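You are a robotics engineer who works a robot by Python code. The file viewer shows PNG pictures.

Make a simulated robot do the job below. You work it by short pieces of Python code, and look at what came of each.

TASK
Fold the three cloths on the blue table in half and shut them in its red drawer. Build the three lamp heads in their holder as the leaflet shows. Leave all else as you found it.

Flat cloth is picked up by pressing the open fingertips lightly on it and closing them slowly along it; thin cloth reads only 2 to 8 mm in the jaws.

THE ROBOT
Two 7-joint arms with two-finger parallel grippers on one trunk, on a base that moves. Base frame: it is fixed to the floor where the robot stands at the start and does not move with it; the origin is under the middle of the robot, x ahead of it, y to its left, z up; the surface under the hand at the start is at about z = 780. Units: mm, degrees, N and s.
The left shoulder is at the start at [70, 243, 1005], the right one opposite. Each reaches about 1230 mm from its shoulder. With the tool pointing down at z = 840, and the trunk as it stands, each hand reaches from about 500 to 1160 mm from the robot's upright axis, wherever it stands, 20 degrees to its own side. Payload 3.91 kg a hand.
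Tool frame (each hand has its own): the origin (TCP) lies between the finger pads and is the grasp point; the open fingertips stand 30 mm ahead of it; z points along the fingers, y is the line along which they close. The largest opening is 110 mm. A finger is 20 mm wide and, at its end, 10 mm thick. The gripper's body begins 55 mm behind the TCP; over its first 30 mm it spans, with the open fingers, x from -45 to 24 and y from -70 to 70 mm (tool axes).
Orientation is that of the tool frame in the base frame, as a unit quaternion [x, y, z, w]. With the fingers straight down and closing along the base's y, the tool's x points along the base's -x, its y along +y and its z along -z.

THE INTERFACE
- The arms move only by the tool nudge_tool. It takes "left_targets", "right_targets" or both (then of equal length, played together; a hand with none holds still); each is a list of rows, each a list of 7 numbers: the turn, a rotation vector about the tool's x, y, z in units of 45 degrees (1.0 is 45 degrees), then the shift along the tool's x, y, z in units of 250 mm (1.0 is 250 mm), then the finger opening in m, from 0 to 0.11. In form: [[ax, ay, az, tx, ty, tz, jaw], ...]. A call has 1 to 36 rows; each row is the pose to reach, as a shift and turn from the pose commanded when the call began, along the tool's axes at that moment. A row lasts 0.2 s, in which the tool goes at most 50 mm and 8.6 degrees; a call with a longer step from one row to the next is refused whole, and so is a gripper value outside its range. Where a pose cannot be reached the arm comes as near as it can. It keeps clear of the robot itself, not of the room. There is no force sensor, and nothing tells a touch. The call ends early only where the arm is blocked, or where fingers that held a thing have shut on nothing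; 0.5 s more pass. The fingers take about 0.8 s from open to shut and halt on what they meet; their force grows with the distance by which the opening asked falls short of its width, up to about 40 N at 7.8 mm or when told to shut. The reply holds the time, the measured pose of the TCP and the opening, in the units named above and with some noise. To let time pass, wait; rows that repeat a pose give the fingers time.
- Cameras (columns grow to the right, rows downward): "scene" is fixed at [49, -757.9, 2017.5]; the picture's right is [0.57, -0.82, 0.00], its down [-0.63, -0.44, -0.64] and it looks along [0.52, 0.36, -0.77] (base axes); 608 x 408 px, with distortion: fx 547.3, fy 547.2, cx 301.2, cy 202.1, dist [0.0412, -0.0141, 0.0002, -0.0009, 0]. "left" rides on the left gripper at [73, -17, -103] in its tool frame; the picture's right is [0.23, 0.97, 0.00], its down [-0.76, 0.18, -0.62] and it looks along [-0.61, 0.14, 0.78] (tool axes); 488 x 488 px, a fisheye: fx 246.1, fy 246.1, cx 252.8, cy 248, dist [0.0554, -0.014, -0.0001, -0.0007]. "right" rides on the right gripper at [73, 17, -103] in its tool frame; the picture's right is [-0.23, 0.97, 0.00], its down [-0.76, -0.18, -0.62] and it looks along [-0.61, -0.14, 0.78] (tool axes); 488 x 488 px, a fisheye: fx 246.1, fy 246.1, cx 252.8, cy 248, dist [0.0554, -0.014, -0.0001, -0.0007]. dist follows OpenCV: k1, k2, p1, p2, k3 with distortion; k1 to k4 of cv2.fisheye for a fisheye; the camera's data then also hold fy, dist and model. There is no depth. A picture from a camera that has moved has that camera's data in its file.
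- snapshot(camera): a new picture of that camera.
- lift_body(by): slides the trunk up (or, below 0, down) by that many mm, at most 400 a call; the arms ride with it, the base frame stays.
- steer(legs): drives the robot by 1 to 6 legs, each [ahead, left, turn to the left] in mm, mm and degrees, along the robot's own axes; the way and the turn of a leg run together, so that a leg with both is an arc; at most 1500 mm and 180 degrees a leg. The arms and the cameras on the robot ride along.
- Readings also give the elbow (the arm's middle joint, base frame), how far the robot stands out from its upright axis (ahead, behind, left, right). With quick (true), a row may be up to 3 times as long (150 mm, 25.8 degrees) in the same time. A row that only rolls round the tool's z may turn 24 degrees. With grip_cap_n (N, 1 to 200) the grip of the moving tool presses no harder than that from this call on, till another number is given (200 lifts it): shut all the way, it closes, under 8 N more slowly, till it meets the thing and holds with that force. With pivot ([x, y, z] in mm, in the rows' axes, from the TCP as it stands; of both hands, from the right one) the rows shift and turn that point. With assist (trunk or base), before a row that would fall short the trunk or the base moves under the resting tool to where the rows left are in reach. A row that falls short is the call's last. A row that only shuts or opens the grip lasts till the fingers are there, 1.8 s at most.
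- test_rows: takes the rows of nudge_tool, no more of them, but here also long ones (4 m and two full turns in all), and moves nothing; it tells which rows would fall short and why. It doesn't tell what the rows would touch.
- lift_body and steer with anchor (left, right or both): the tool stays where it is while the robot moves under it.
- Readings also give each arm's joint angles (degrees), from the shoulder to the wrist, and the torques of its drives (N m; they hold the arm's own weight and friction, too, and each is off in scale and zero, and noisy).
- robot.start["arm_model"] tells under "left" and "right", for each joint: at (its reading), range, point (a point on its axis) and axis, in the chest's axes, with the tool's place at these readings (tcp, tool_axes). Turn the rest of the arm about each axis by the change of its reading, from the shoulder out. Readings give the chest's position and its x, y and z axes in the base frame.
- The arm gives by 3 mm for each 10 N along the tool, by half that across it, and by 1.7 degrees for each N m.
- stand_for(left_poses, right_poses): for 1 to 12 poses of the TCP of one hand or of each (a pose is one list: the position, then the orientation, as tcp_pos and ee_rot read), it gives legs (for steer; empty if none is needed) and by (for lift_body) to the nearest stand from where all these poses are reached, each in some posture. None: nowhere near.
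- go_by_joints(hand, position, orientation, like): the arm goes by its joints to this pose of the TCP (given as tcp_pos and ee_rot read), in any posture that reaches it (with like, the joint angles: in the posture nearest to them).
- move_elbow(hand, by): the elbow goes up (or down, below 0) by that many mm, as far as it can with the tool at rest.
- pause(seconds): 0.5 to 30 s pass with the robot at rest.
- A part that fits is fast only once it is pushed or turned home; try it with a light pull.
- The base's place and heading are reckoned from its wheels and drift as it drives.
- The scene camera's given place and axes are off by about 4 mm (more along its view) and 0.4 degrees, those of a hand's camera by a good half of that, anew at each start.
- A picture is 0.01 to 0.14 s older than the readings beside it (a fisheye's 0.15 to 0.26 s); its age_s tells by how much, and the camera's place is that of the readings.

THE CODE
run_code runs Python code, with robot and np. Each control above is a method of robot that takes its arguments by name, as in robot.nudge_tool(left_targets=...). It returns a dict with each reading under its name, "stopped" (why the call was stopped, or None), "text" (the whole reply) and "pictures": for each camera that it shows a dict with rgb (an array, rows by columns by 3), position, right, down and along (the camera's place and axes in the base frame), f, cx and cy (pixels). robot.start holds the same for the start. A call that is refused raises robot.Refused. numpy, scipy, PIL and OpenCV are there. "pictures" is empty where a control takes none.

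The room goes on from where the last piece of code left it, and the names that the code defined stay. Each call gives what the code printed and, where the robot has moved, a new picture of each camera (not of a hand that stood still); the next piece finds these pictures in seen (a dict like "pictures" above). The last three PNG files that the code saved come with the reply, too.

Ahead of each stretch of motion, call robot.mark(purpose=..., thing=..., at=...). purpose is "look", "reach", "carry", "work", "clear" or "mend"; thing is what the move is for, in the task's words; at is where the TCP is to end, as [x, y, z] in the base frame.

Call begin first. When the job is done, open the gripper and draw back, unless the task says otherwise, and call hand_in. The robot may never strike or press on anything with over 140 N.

Request:
begin()

```text
The code runs in /workdir/runs/start0.
clock: 0.0
left_tcp_pos: [804.5, -97.2, 859.3]
left_ee_rot: [0.0, 1.0, 0.001, 0.0]
left_gripper_width: 109.8
left_joint angles: [88.7, 16.7, -82.7, 87.7, 88.1, -96.6, 70.8]
left_joint torques: [55.46, -1.04, 18.53, 1.6, -0.02, -0.29, 0.24]
left_elbow: [598.0, 363.0, 998.0]
right_tcp_pos: [492.3, -534.2, 909.1]
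right_ee_rot: [0.0, 1.0, 0.001, -0.001]
right_gripper_width: 109.8
right_joint angles: [23.2, 107.3, -20.0, 129.3, -75.4, 82.9, -148.0]
right_joint torques: [12.86, 34.52, 17.12, -3.17, 0.2, -0.09, -0.21]
right_elbow: [44.0, -762.0, 1156.0]
trunk travel left (down, up): [-450.0, 490.0]
robot x, y, heading: [-2.5, -1.3, -0.2]
stands out: [860.0, 270.0, 440.0, 860.0]
chest position: [7.9, -4.1, 1004.5]
chest axes: [[1.0, 0.0002, -0.0079], [-0.0002, 1.0, 0.0041], [0.0079, -0.0041, 1.0]]
at 0 s; pictures: scene, right, left
```

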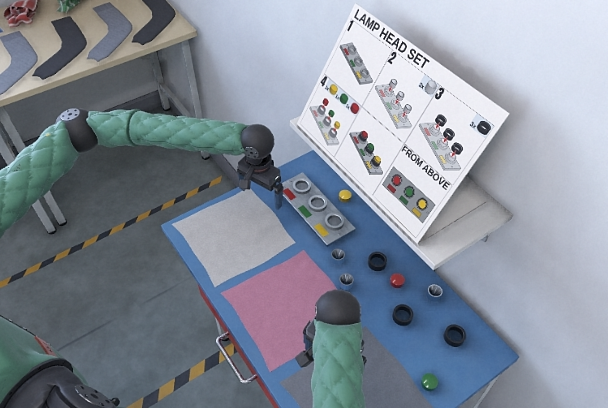

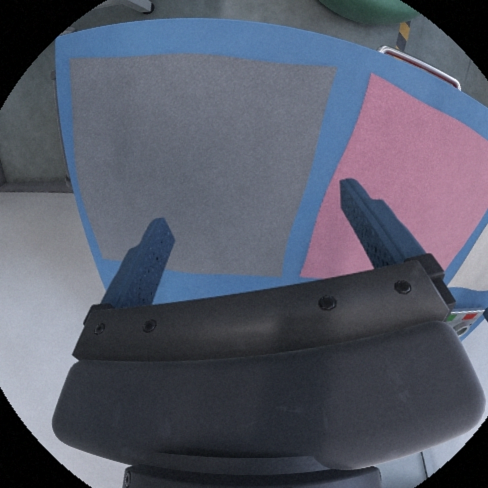

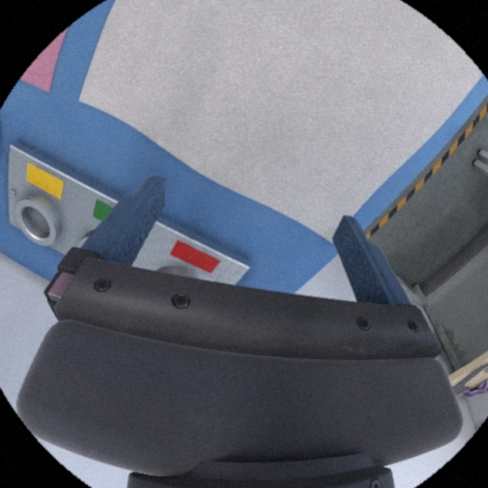

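```python
from PIL import Image
import cv2, json
print(robot.start.keys())
P=robot.start['pictures']
for k,v in P.items():
    print(k,{a:(b if a!='rgb' else b.shape) for a,b in v.items()})
print(robot.start['arm_model'])
def crop(img,x0,y0,x1,y1,s,name):
    im=Image.fromarray(img[y0:y1,x0:x1]).resize(((x1-x0)*s,(y1-y0)*s),Image.BICUBIC); im.save(name)
crop(P['scene']['rgb'],280,0,520,250,5,'a.png')
crop(P['scene']['rgb'],260,160,530,408,5,'b.png')
crop(P['scene']['rgb'],140,160,400,408,5,'c.png')
```

```text
dict_keys(['stopped', 'text', 'clock', 'left_tcp_pos', 'left_ee_rot', 'left_gripper_width', 'left_joint angles', 'left_joint torques', 'left_elbow', 'right_tcp_pos', 'right_ee_rot', 'right_gripper_width', 'right_joint angles', 'right_joint torques', 'right_elbow', 'trunk travel left (down, up)', 'robot x, y, heading', 'stands out', 'chest position', 'chest axes', 'pictures', 'arm_model'])
scene {'position': array([  49. , -757.9, 2017.5]), 'right': array([ 0.5722, -0.8201,  0.    ]), 'down': array([-0.6319, -0.4409, -0.6374]), 'along': array([ 0.5227,  0.3647, -0.7706]), 'f': 547.3, 'cx': 301.2, 'cy': 202.1, 'fy': 547.2, 'dist': array([ 0.0412, -0.0141,  0.0002, -0.0009,  0.    ]), 'model': 'radial', 'age_s': 0.042, 'rgb': (408, 608, 3)}
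right {'position': array([ 420.9, -517.4, 1011.9]), 'right': array([2.277e-01, 9.737e-01, 9.000e-04]), 'down': array([ 0.7621, -0.1788,  0.6223]), 'along': array([ 0.6061, -0.141 , -0.7828]), 'f': 246.1, 'cx': 252.8, 'cy': 248.0, 'fy': 246.1, 'dist': array([ 0.0554, -0.014 , -0.0001, -0.0007]), 'model': 'fisheye', 'age_s': 0.24, 'rgb': (488, 488, 3)}
left {'position': array([ 731.6, -114.5,  961.6]), 'right': array([-2.271e-01,  9.739e-01,  4.000e-04]), 'down': array([0.7615, 0.1772, 0.6236]), 'along': array([ 0.6072,  0.1419, -0.7818]), 'f': 246.1, 'cx': 252.8, 'cy': 248.0, 'fy': 246.1, 'dist': array([ 0.0554, -0.014 , -0.0001, -0.0007]), 'model': 'fisheye', 'age_s': 0.235, 'rgb': (488, 488, 3)}
{'left': {'at': [88.69, 16.72, -82.68, 87.72, 88.13, -96.58, 70.81], 'range': [[-66.0, 170.0], [-23.0, 147.0], [-147.0, 147.0], [2.0, 144.0], [-164.0, 164.0], [-115.0, 115.0], [-172.0, 172.0]], 'point': [[62.1, 160.0, 0.6], [62.1, 246.6, 0.2], [217.5, 293.3, -2.3], [590.6, 366.9, -3.5], [677.6, 229.3, 15.9], [788.0, -88.9, 58.8], [788.8, -89.3, 3.8]], 'axis': [[0.0, -1.0, 0.0041], [0.015, 0.0041, 0.9999], [-0.9576, -0.2876, 0.0156], [0.0217, -0.126, -0.9918], [-0.325, 0.9372, -0.1262], [-0.9442, -0.3291, -0.0118], [-0.015, 0.0072, 0.9999]], 'slides': [False, False, False, False, False, False, False], 'tcp': [790.8, -90.2, -131.2], 'tool_axes': [[-0.9999, -0.0004, -0.015], [-0.0003, 1.0, -0.0072], [0.015, -0.0072, -0.9999]]}, 'right': {'at': [23.17, 107.35, -20.01, 129.28, -75.35, 82.9, -147.99], 'range': [[-66.0, 170.0], [-23.0, 147.0], [-147.0, 147.0], [2.0, 144.0], [-164.0, 164.0], [-115.0, 115.0], [-172.0, 172.0]], 'point': [[62.1, -151.7, 1.9], [62.1, -238.4, 2.2], [42.7, -393.1, 47.2], [34.3, -757.7, 154.9], [188.8, -703.7, 146.3], [475.1, -525.5, 107.2], [475.9, -525.9, 52.2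]], 'axis': [[0.0, -1.0, 0.0041], [-0.9162, -0.0016, -0.4007], [-0.1195, -0.9534, 0.2771], [-0.0459, 0.2841, 0.9577], [0.8433, 0.5249, -0.1153], [-0.5296, 0.8481, -0.0129], [0.0139, -0.0065, -0.9999]], 'slides': [False, False, False, False, False, False, False], 'tcp': [477.8, -526.8, -82.8], 'tool_axes': [[-0.9999, 0.0003, -0.0139], [0.0004, 1.0, -0.0065], [0.0139, -0.0065, -0.9999]]}}
at 0 s; pictures: a.png, b.png, c.png
```

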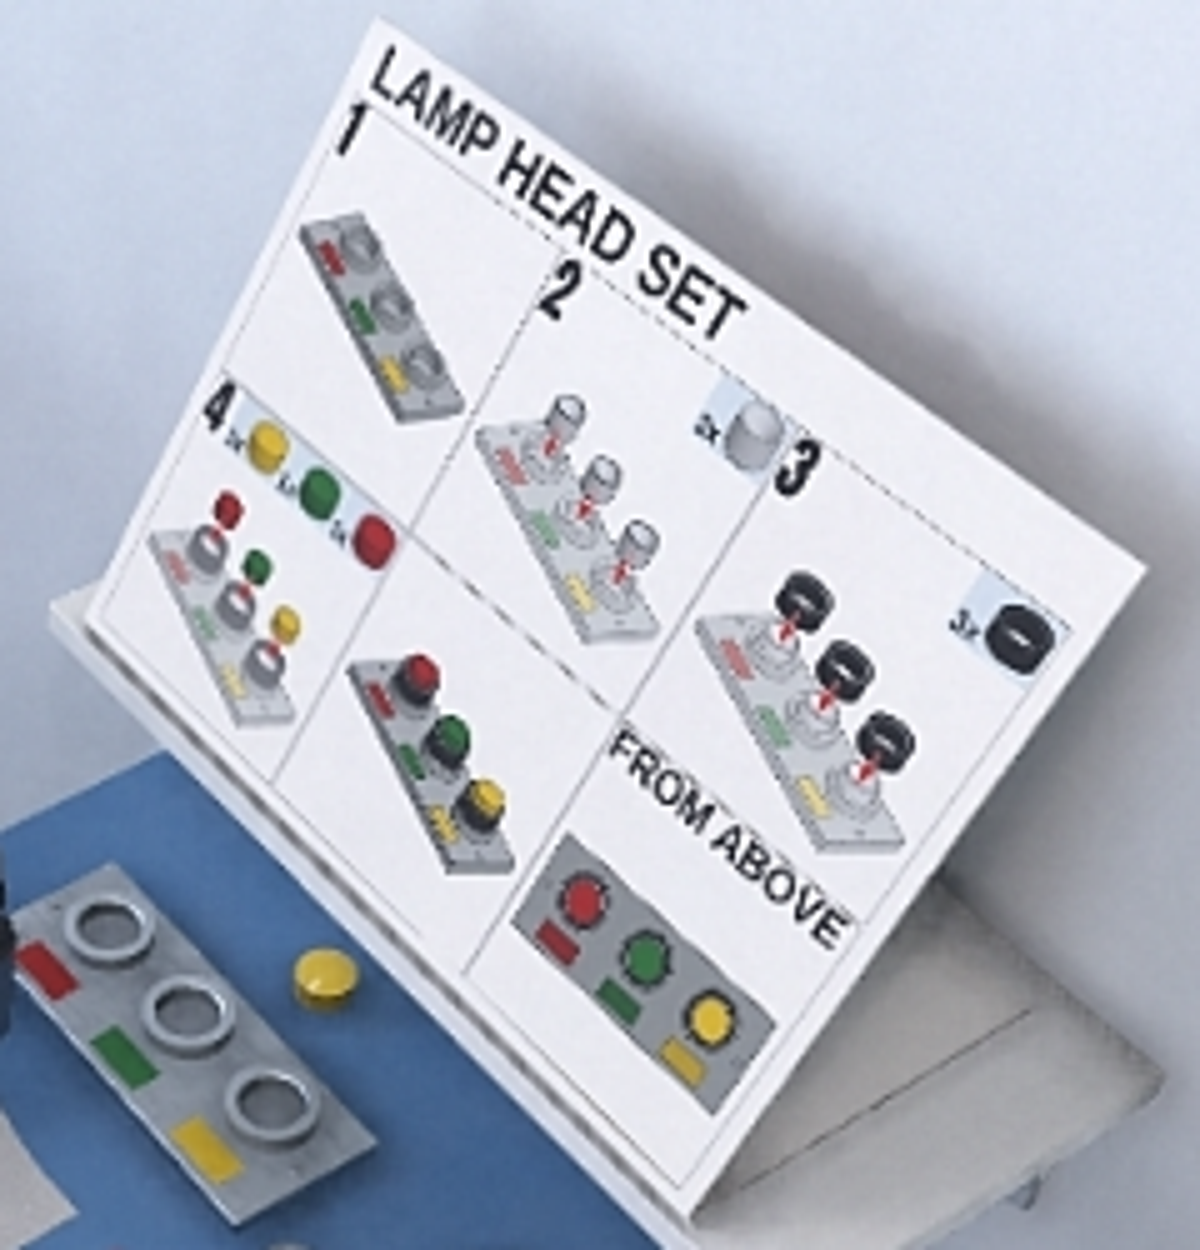

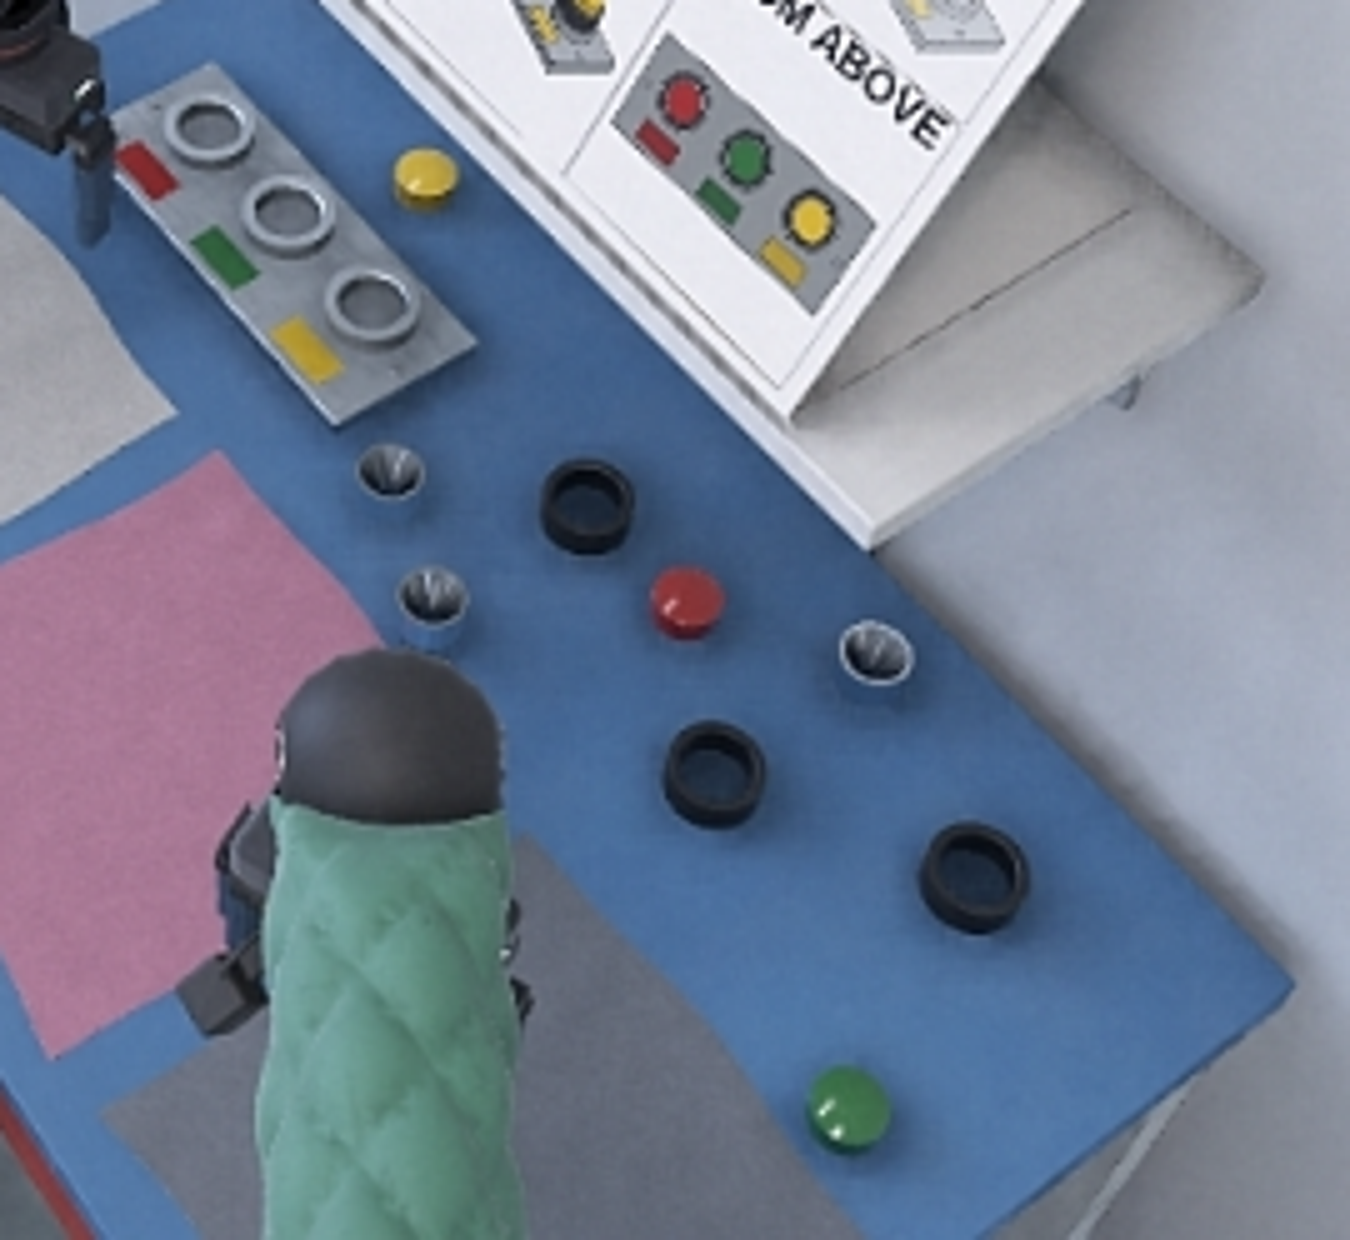

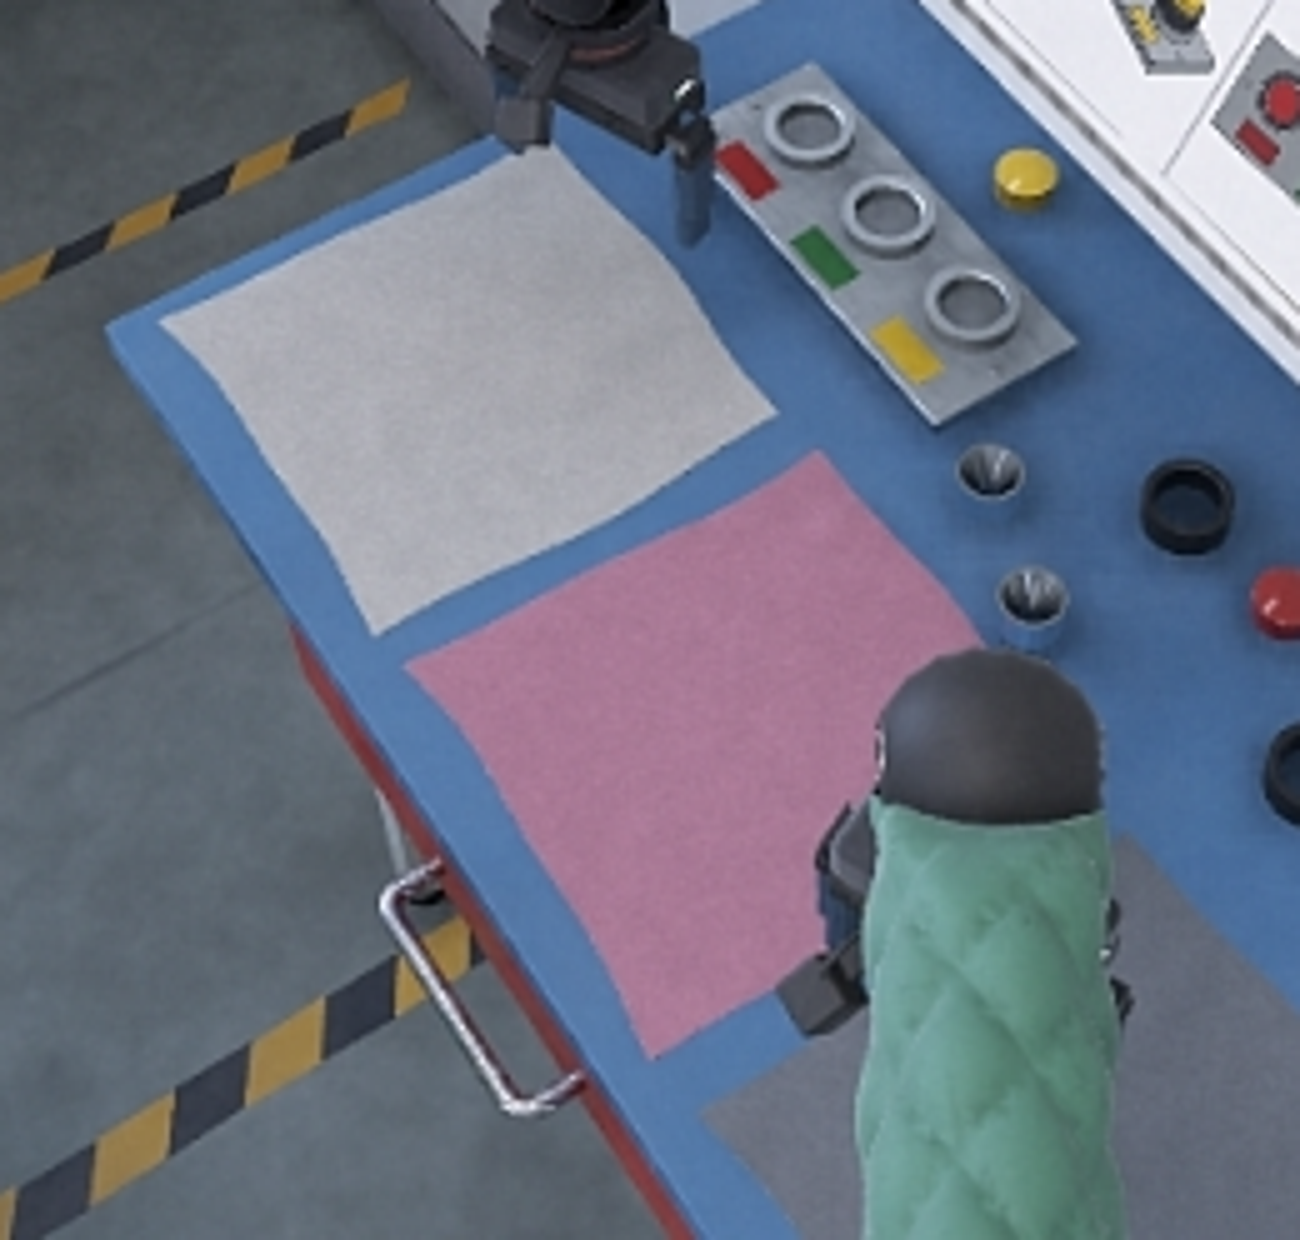

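```python
from scipy.spatial.transform import Rotation as Rot, Slerp
from PIL import ImageDraw
def proj(c,Pw):
    Pw=np.asarray(Pw,float); d=Pw-c['position']
    x=d@c['right']; y=d@c['down']; z=d@c['along']
    k=c['dist']
    if c['model']=='fisheye':
        r=np.hypot(x,y)+1e-12; th=np.arctan2(r,z)
        td=th*(1+k[0]*th**2+k[1]*th**4+k[2]*th**6+k[3]*th**8)
        u=x/r*td; v=y/r*td
    else:
        a=x/z;b=y/z;r2=a*a+b*b; f=1+k[0]*r2+k[1]*r2**2+k[4]*r2**3
        u=a*f+2*k[2]*a*b+k[3]*(r2+2*a*a); v=b*f+k[2]*(r2+2*b*b)+2*k[3]*a*b
    return np.stack([u*c['f']+c['cx'],v*c['fy']+c['cy']],-1)
def ray(c,uv):
    uv=np.asarray(uv,float); u=(uv[...,0]-c['cx'])/c['f']; v=(uv[...,1]-c['cy'])/c['fy']; k=c['dist']
    if c['model']=='fisheye':
        td=np.hypot(u,v)+1e-12; th=td.copy()
        for i in range(30): th=td/(1+k[0]*th**2+k[1]*th**4+k[2]*th**6+k[3]*th**8)
        x=u/td*np.sin(th); y=v/td*np.sin(th); z=np.cos(th)
    else:
        a=u.copy();b=v.copy()
        for i in range(30):
            r2=a*a+b*b; f=1+k[0]*r2+k[1]*r2**2+k[4]*r2**3
            a,b=(u-2*k[2]*a*b-k[3]*(r2+2*a*a))/f,(v-k[2]*(r2+2*b*b)-2*k[3]*a*b)/f
        x,y,z=a,b,np.ones_like(a)
    d=x[...,None]*c['right']+y[...,None]*c['down']+z[...,None]*c['along']
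    return d/np.linalg.norm(d,axis=-1,keepdims=True)
def onz(c,uv,z):
    d=ray(c,uv); t=(z-c['position'][2])/d[...,2]
    return c['position']+d*t[...,None]
def tri(obs):
    A=np.zeros((3,3));b=np.zeros(3)
    for c,uv in obs:
        d=ray(c,np.array(uv,float)); M=np.eye(3)-np.outer(d,d); A+=M;b+=M@c['position']
    X=np.linalg.solve(A,b)
    return X,[np.round(proj(c,X)-uv,1) for c,uv in obs]
def snap(cam,n=1):
    cs=[robot.snapshot(camera=cam)['pictures'][cam] for i in range(n)]
    c=dict(cs[-1]); c['rgb']=np.mean([x['rgb'].astype(float) for x in cs],0).round().astype(np.uint8)
    for k in ['position','right','down','along']: c[k]=np.mean([x[k] for x in cs],0)
    return c
def ortho(c,z,xr,yr,s,name=None,grid=50):
    # picture up = +x, picture left = +y
    xs=np.arange(xr[1],xr[0],-1/s); ys=np.arange(yr[1],yr[0],-1/s)
    X,Y=np.meshgrid(xs,ys,indexing='ij')
    uv=proj(c,np.stack([X,Y,np.full_like(X,z)],-1)).astype(np.float32)
    im=cv2.remap(c['rgb'],uv[...,0],uv[...,1],cv2.INTER_CUBIC)
    if name:
        I=Image.fromarray(im); D=ImageDraw.Draw(I,'RGBA')
        if grid:
            for x in np.arange(np.ceil(xr[0]/grid)*grid,xr[1],grid):
                D.line([(0,(xr[1]-x)*s),(I.size[0],(xr[1]-x)*s)],fill=(255,255,0,70)); D.text((2,(xr[1]-x)*s),str(int(x)),fill=(255,255,0,255))
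            for y in np.arange(np.ceil(yr[0]/grid)*grid,yr[1],grid):
                D.line([((yr[1]-y)*s,0),((yr[1]-y)*s,I.size[1])],fill=(255,255,0,70)); D.text(((yr[1]-y)*s+2,2),str(int(y)),fill=(255,255,0,255))
        I.save(name)
    return im
S0=snap('scene',8); L0=snap('left',4); R0=snap('right',4)
ortho(S0,780,(250,1150),(-850,100),1.3,'a.png')
ortho(R0,780,(250,1150),(-850,100),1.3,'b.png')
ortho(L0,780,(250,1150),(-850,100),1.3,'c.png')
```

```text
at 0 s; pictures: a.png, b.png, c.png
```

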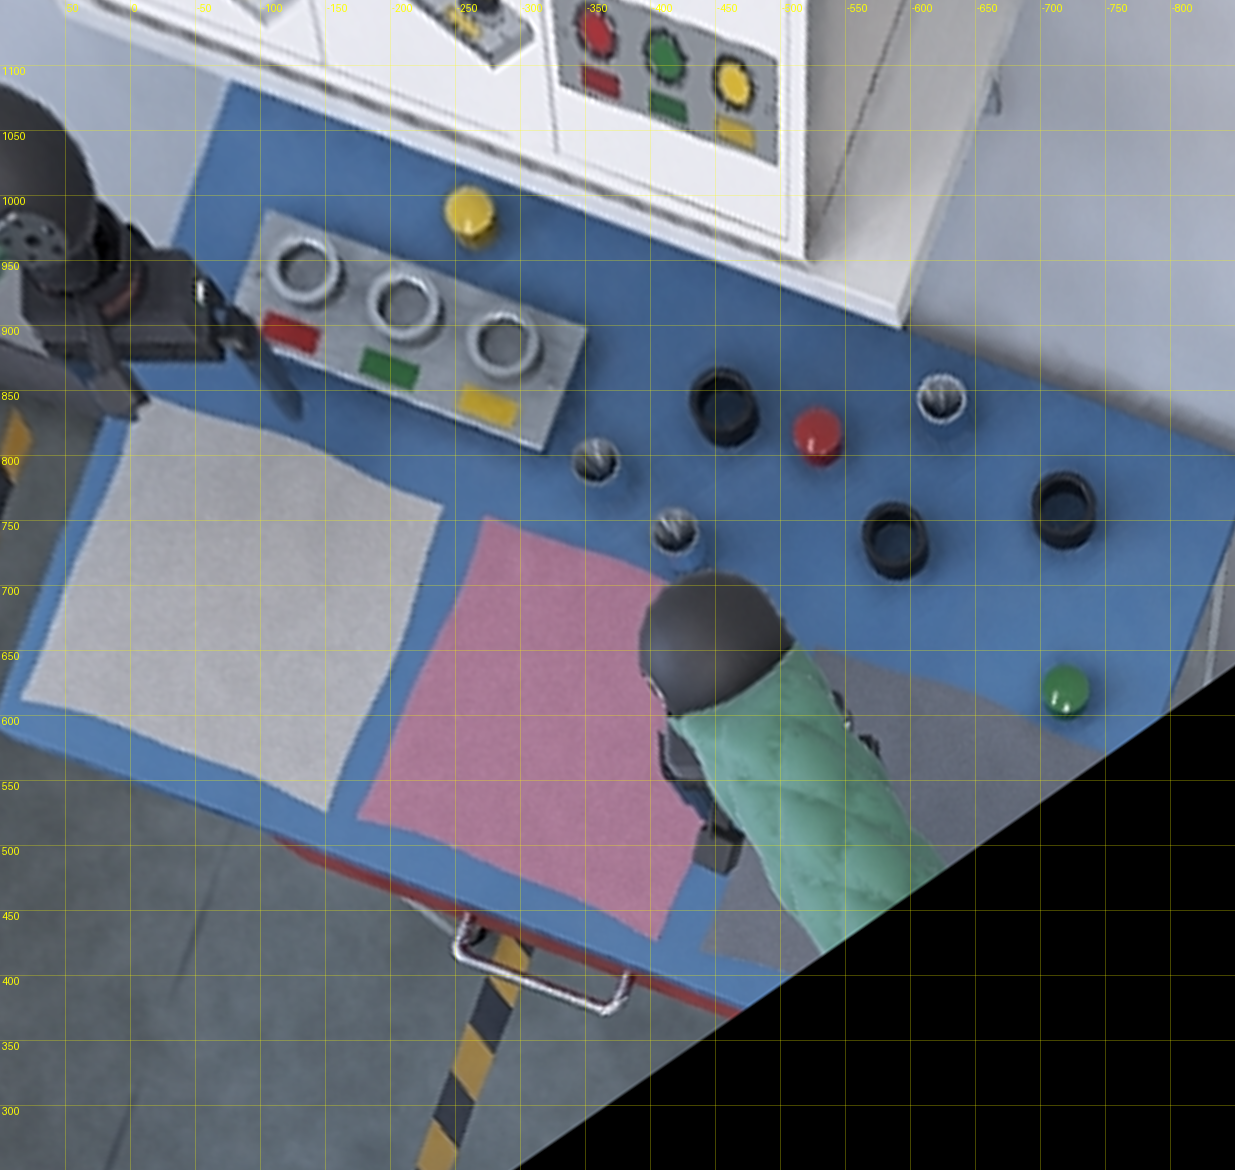

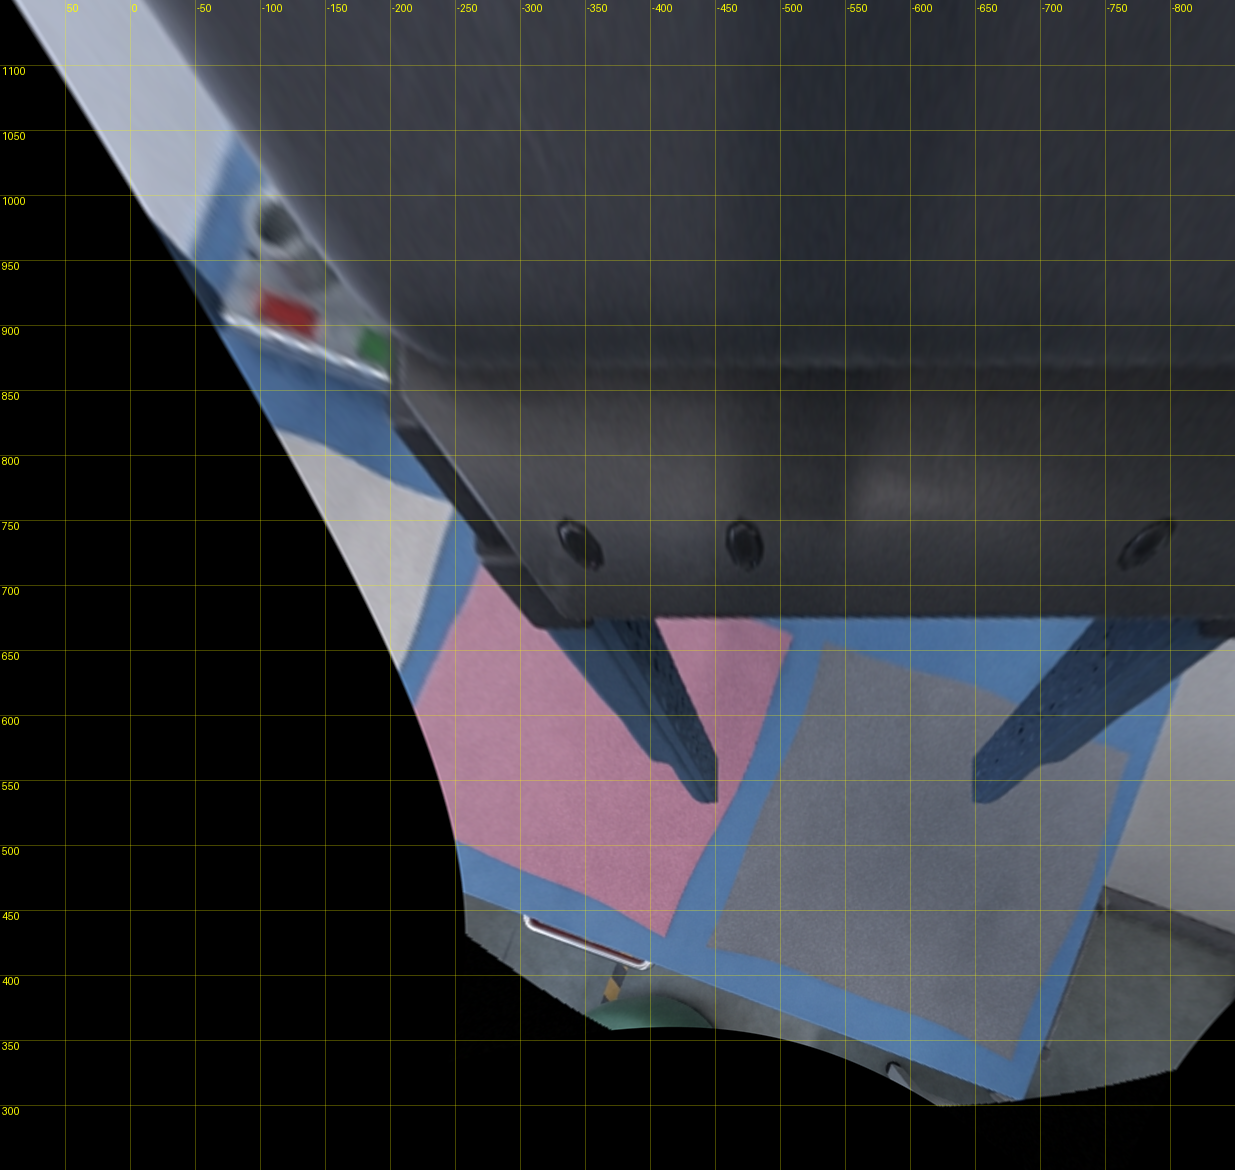

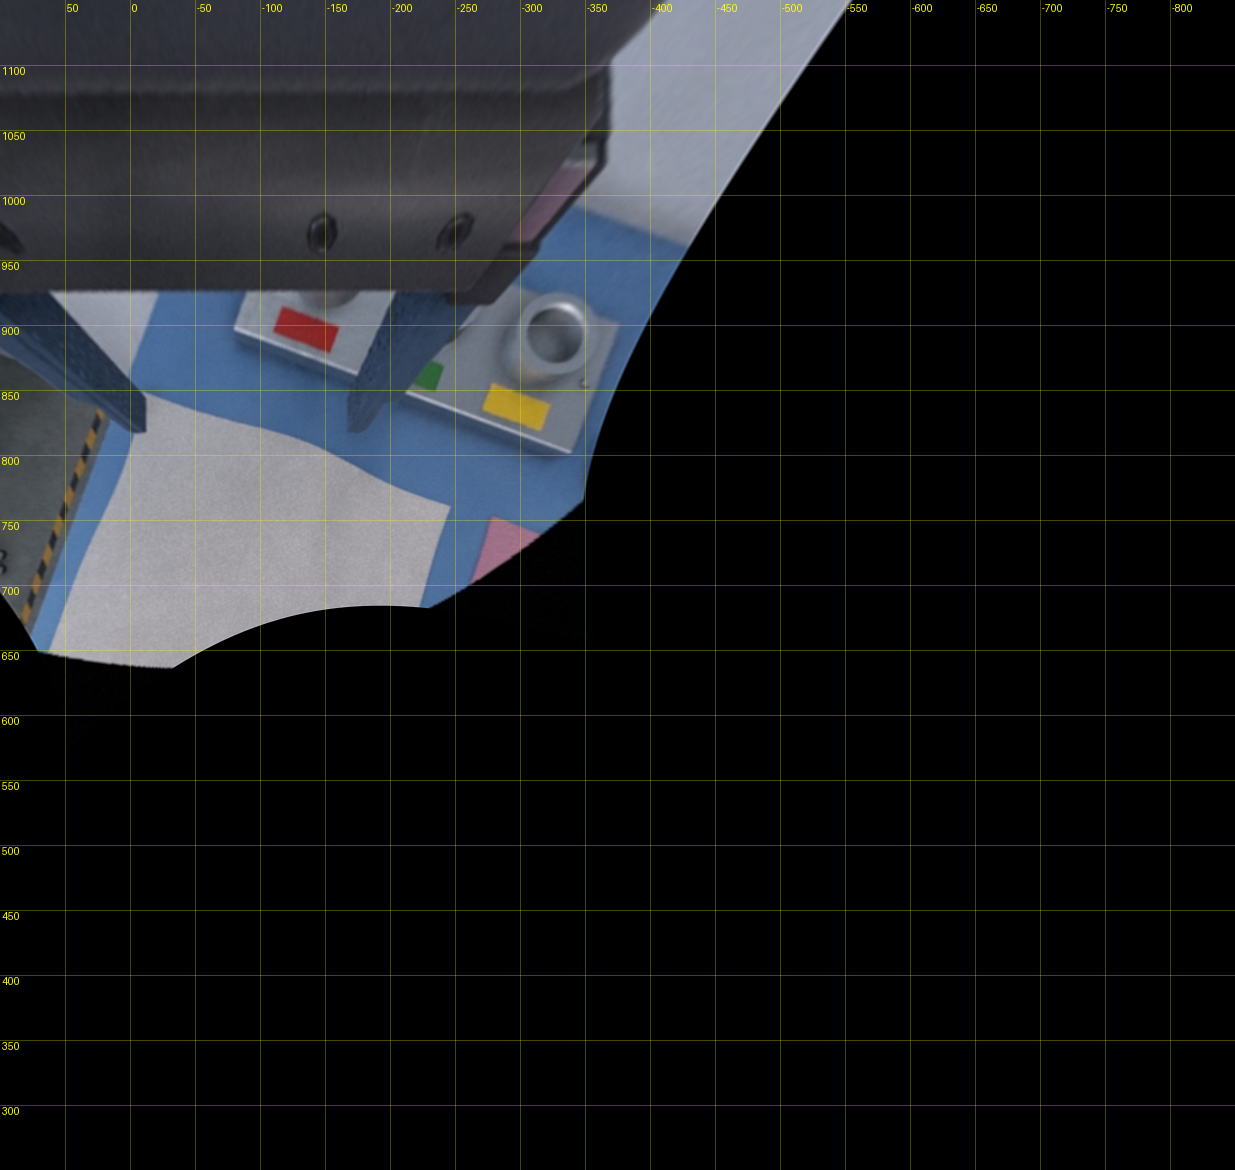

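```python
TH=np.radians(-19.7)
U=np.array([np.cos(TH),np.sin(TH),0]); V=np.array([-np.sin(TH),np.cos(TH),0]); Z=np.array([0,0,1.])
M=np.stack([U,V,Z],1)
def W(p): return np.asarray(p,float)@M.T
def T(p): return np.asarray(p,float)@M
def tcam(c):
    d=dict(c)
    for k in ['position','right','down','along']: d[k]=T(c[k])
    return d
ortho(tcam(S0),780,(400,1150),(-600,350),1.3,'a.png')
ortho(tcam(R0),780,(400,1150),(-600,350),1.3,'b.png')
crop(R0['rgb'],300,0,488,140,6,'c.png')
```

```text
at 0 s; pictures: a.png, b.png, c.png
```

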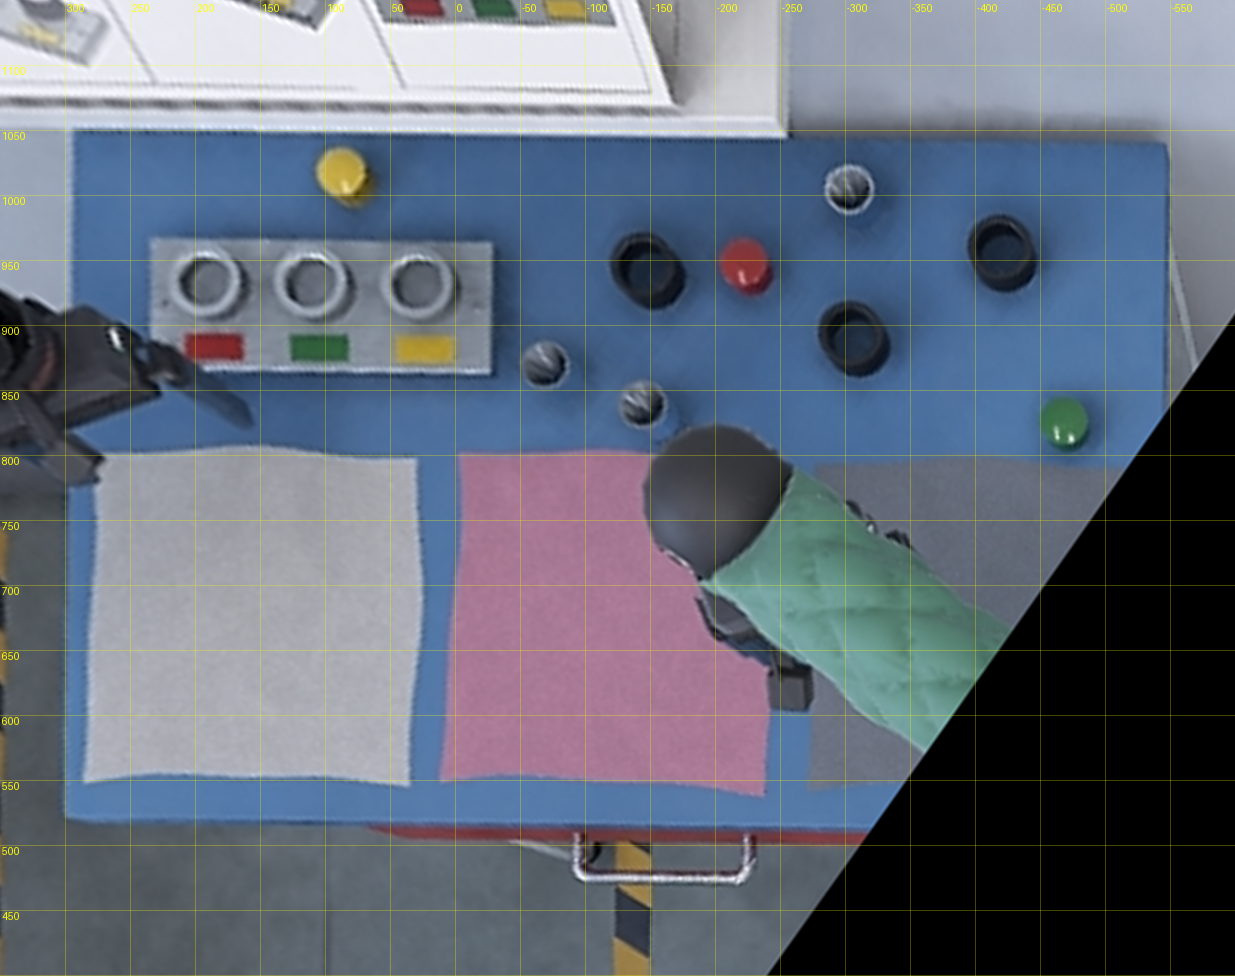

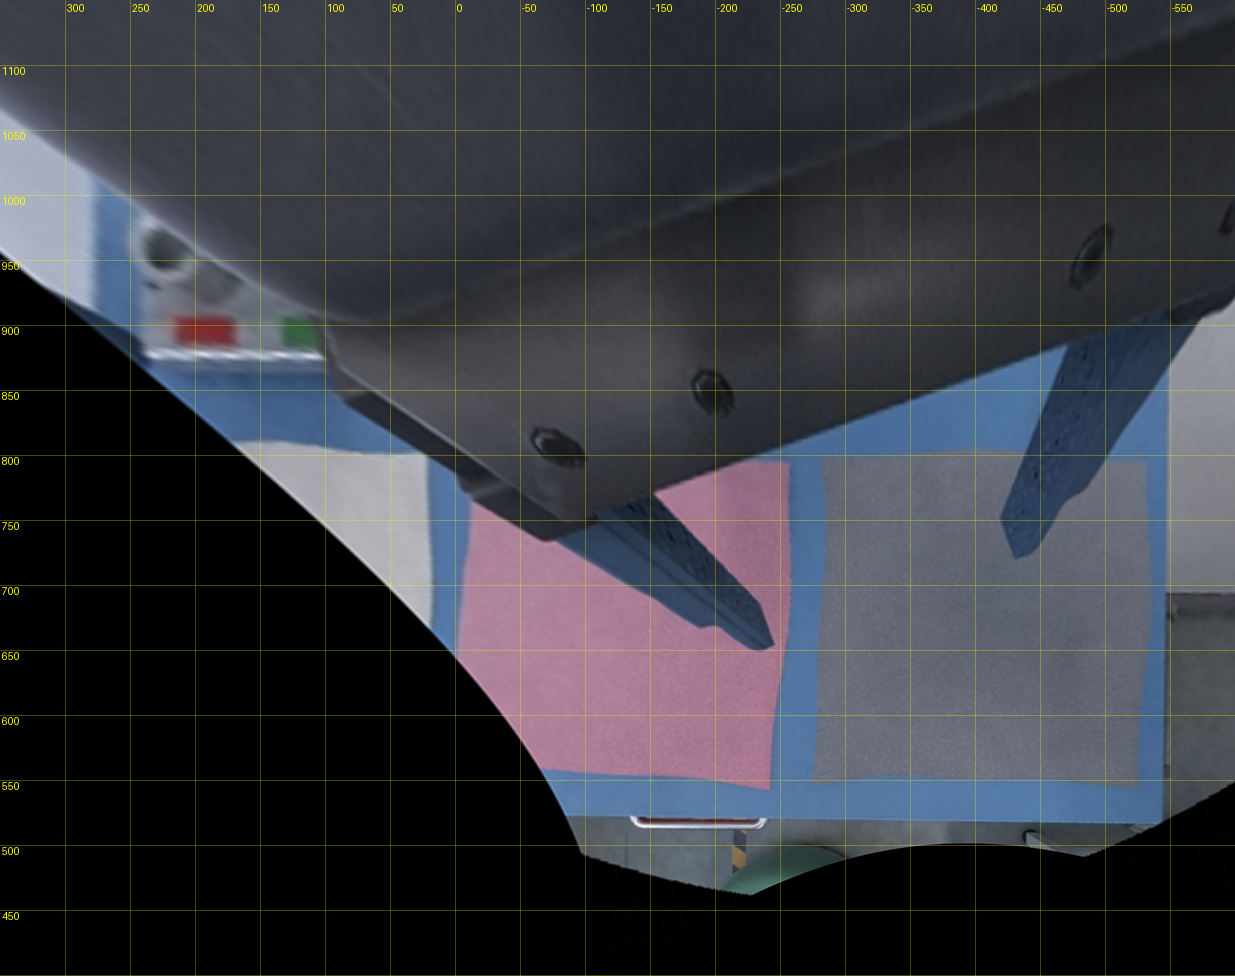

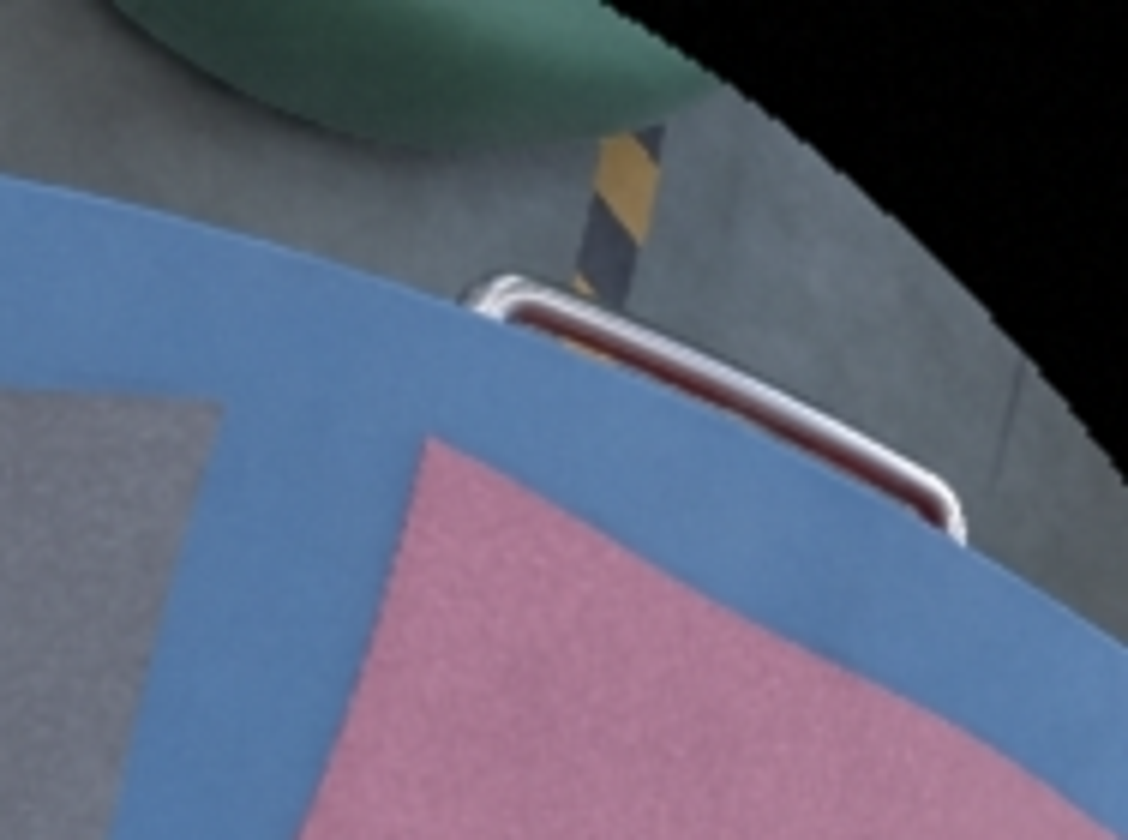

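```python
ortho(tcam(S0),0,(-600,1200),(-1400,1400),0.45,'a.png',grid=200)
ortho(tcam(R0),0,(-600,1200),(-1800,1000),0.45,'b.png',grid=200)
crop(R0['rgb'],0,0,244,244,5,'c.png')
print([m for m in dir(robot) if not m.startswith('_')])
```

```text
['Refused', 'start']
at 0 s; pictures: a.png, b.png, c.png
```

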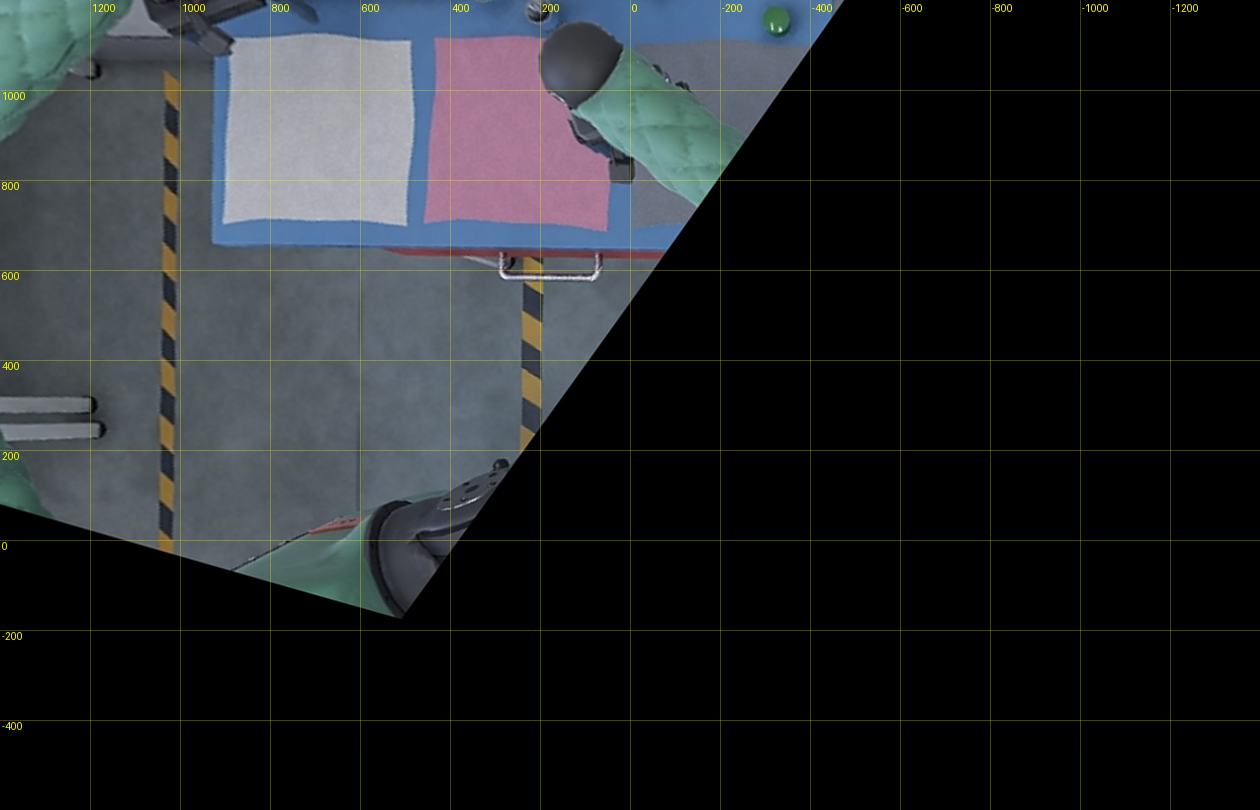

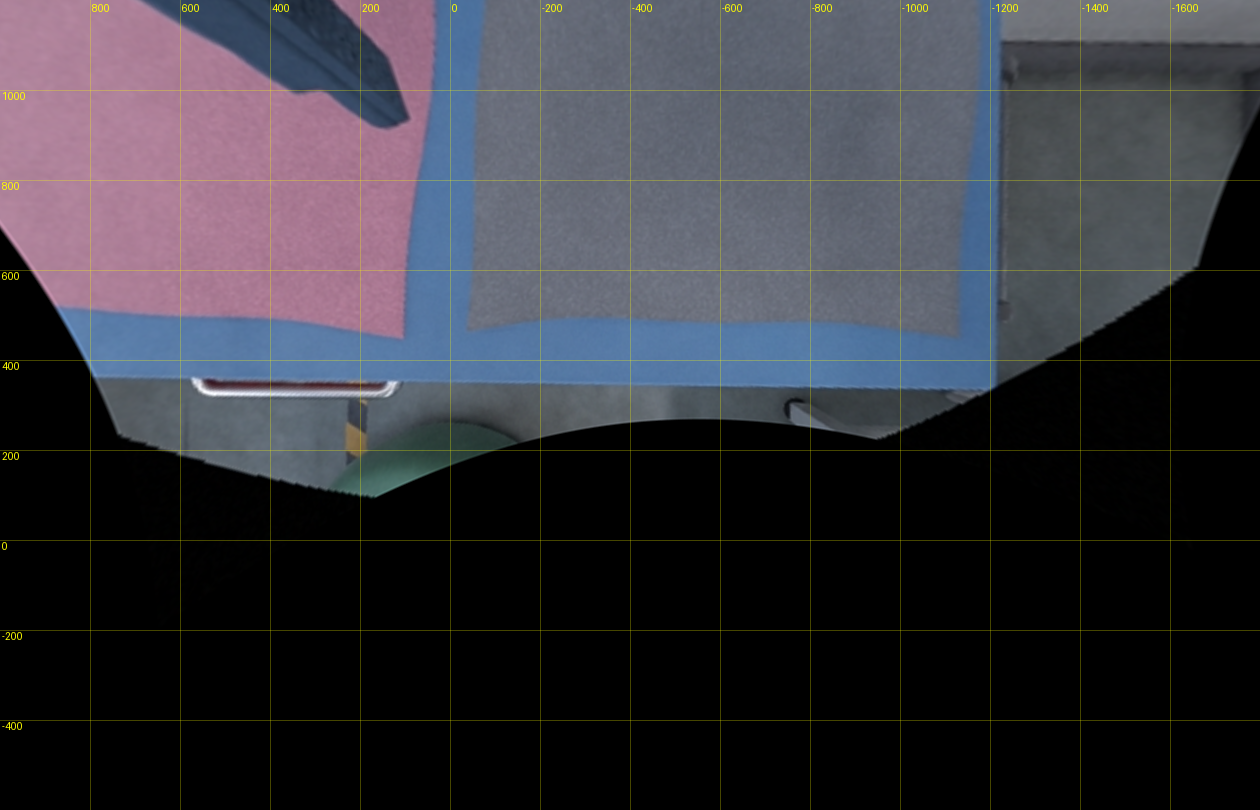

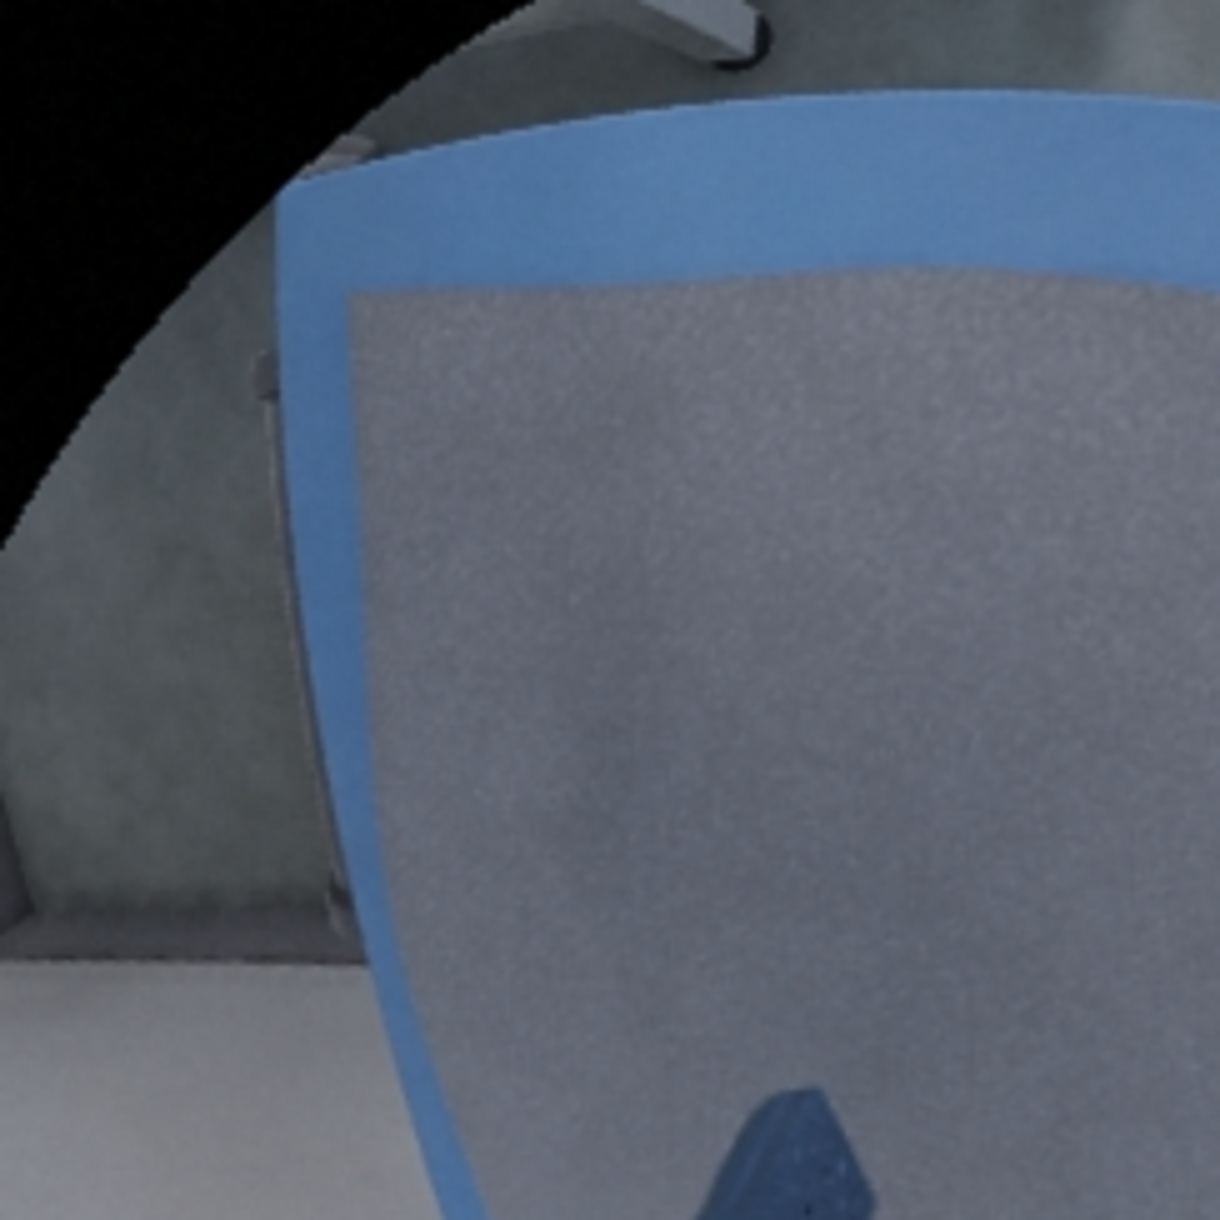

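```python
def Rd(psi,a=0.,b=0.):
    # tool pointing down, tool x at heading psi (table frame); a: fingers lean toward +u ; b: fingers lean toward +v
    p=np.radians(psi); x=np.array([np.cos(p),np.sin(p),0]); z=np.array([0,0,-1.]); R=np.stack([x,np.cross(z,x),z],1)
    return Rot.from_euler('x',b,degrees=True).as_matrix()@Rot.from_euler('y',-a,degrees=True).as_matrix()@R
def meas(r,h): return T(r[h+'_tcp_pos']), M.T@Rot.from_quat(r[h+'_ee_rot']).as_matrix()
def row(p0,R0_,p,R,j):
    return list(Rot.from_matrix(R0_.T@R).as_rotvec()/np.radians(45))+list(R0_.T@(np.asarray(p,float)-p0)/250)+[float(np.clip(j/1000,0,0.11))]
last=robot.start
CMD={h:[*meas(last,h),110.] for h in('left','right')}
def testp(h,poses,stand=None):
    p0,R0_,j=CMD[h]; rows=[]
    for p,R in poses:
        p=np.array(p,float)
        if stand is not None:   # as if the robot stood at (u,v) squared up, trunk raised by stand[2]
            p=T(p-np.array(stand)); R=M.T@R
        rows.append(row(p0,R0_,p,R,60))
    r=robot.test_rows(**{h+'_targets':rows}); return r['text']
st=(-200,-60,0)
for h in('left','right'):
  for st in [(-200,-60,0),(-200,-60,100)]:
    print(h,st,testp(h,[((440,-123,850),Rd(90,30)),((430,-123,730),Rd(90,55)),((482,-123,694),Rd(90,55)),((400,-123,694),Rd(90,55)),((300,-123,694),Rd(90,55)),((250,-123,694),Rd(90,55)),((200,-123,694),Rd(90,55)),((170,-123,720),Rd(90,55))],st))
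```

```text
left (-200, -60, 0) left hand would fall short: row 8 (row 8: joint 4, 6 at its end (1 is at the shoulder); short by 24.0 mm and 0.0 degrees; the last pose is in reach with the trunk moved by 50.0 mm; with assist the robot looks for a place from which the rows are in reach)
left (-200, -60, 100) every row is in reach
right (-200, -60, 0) right hand would fall short: row 5, 6, 7, 8 (row 5: joint 4, 5 at its end (1 is at the shoulder); short by 15.0 mm and 0.0 degrees; the last pose is in reach with the trunk moved by 150.0 mm; with assist the robot looks for a place from which the rows are in reach)
right (-200, -60, 100) right hand would fall short: row 7, 8 (row 7: joint 3, 4, 5 at its end (1 is at the shoulder); short by 8.0 mm and 0.0 degrees; the last pose is in reach with the trunk moved by 50.0 mm; with assist the robot looks for a place from which the rows are in reach)
at 0 s; pictures: scene
```

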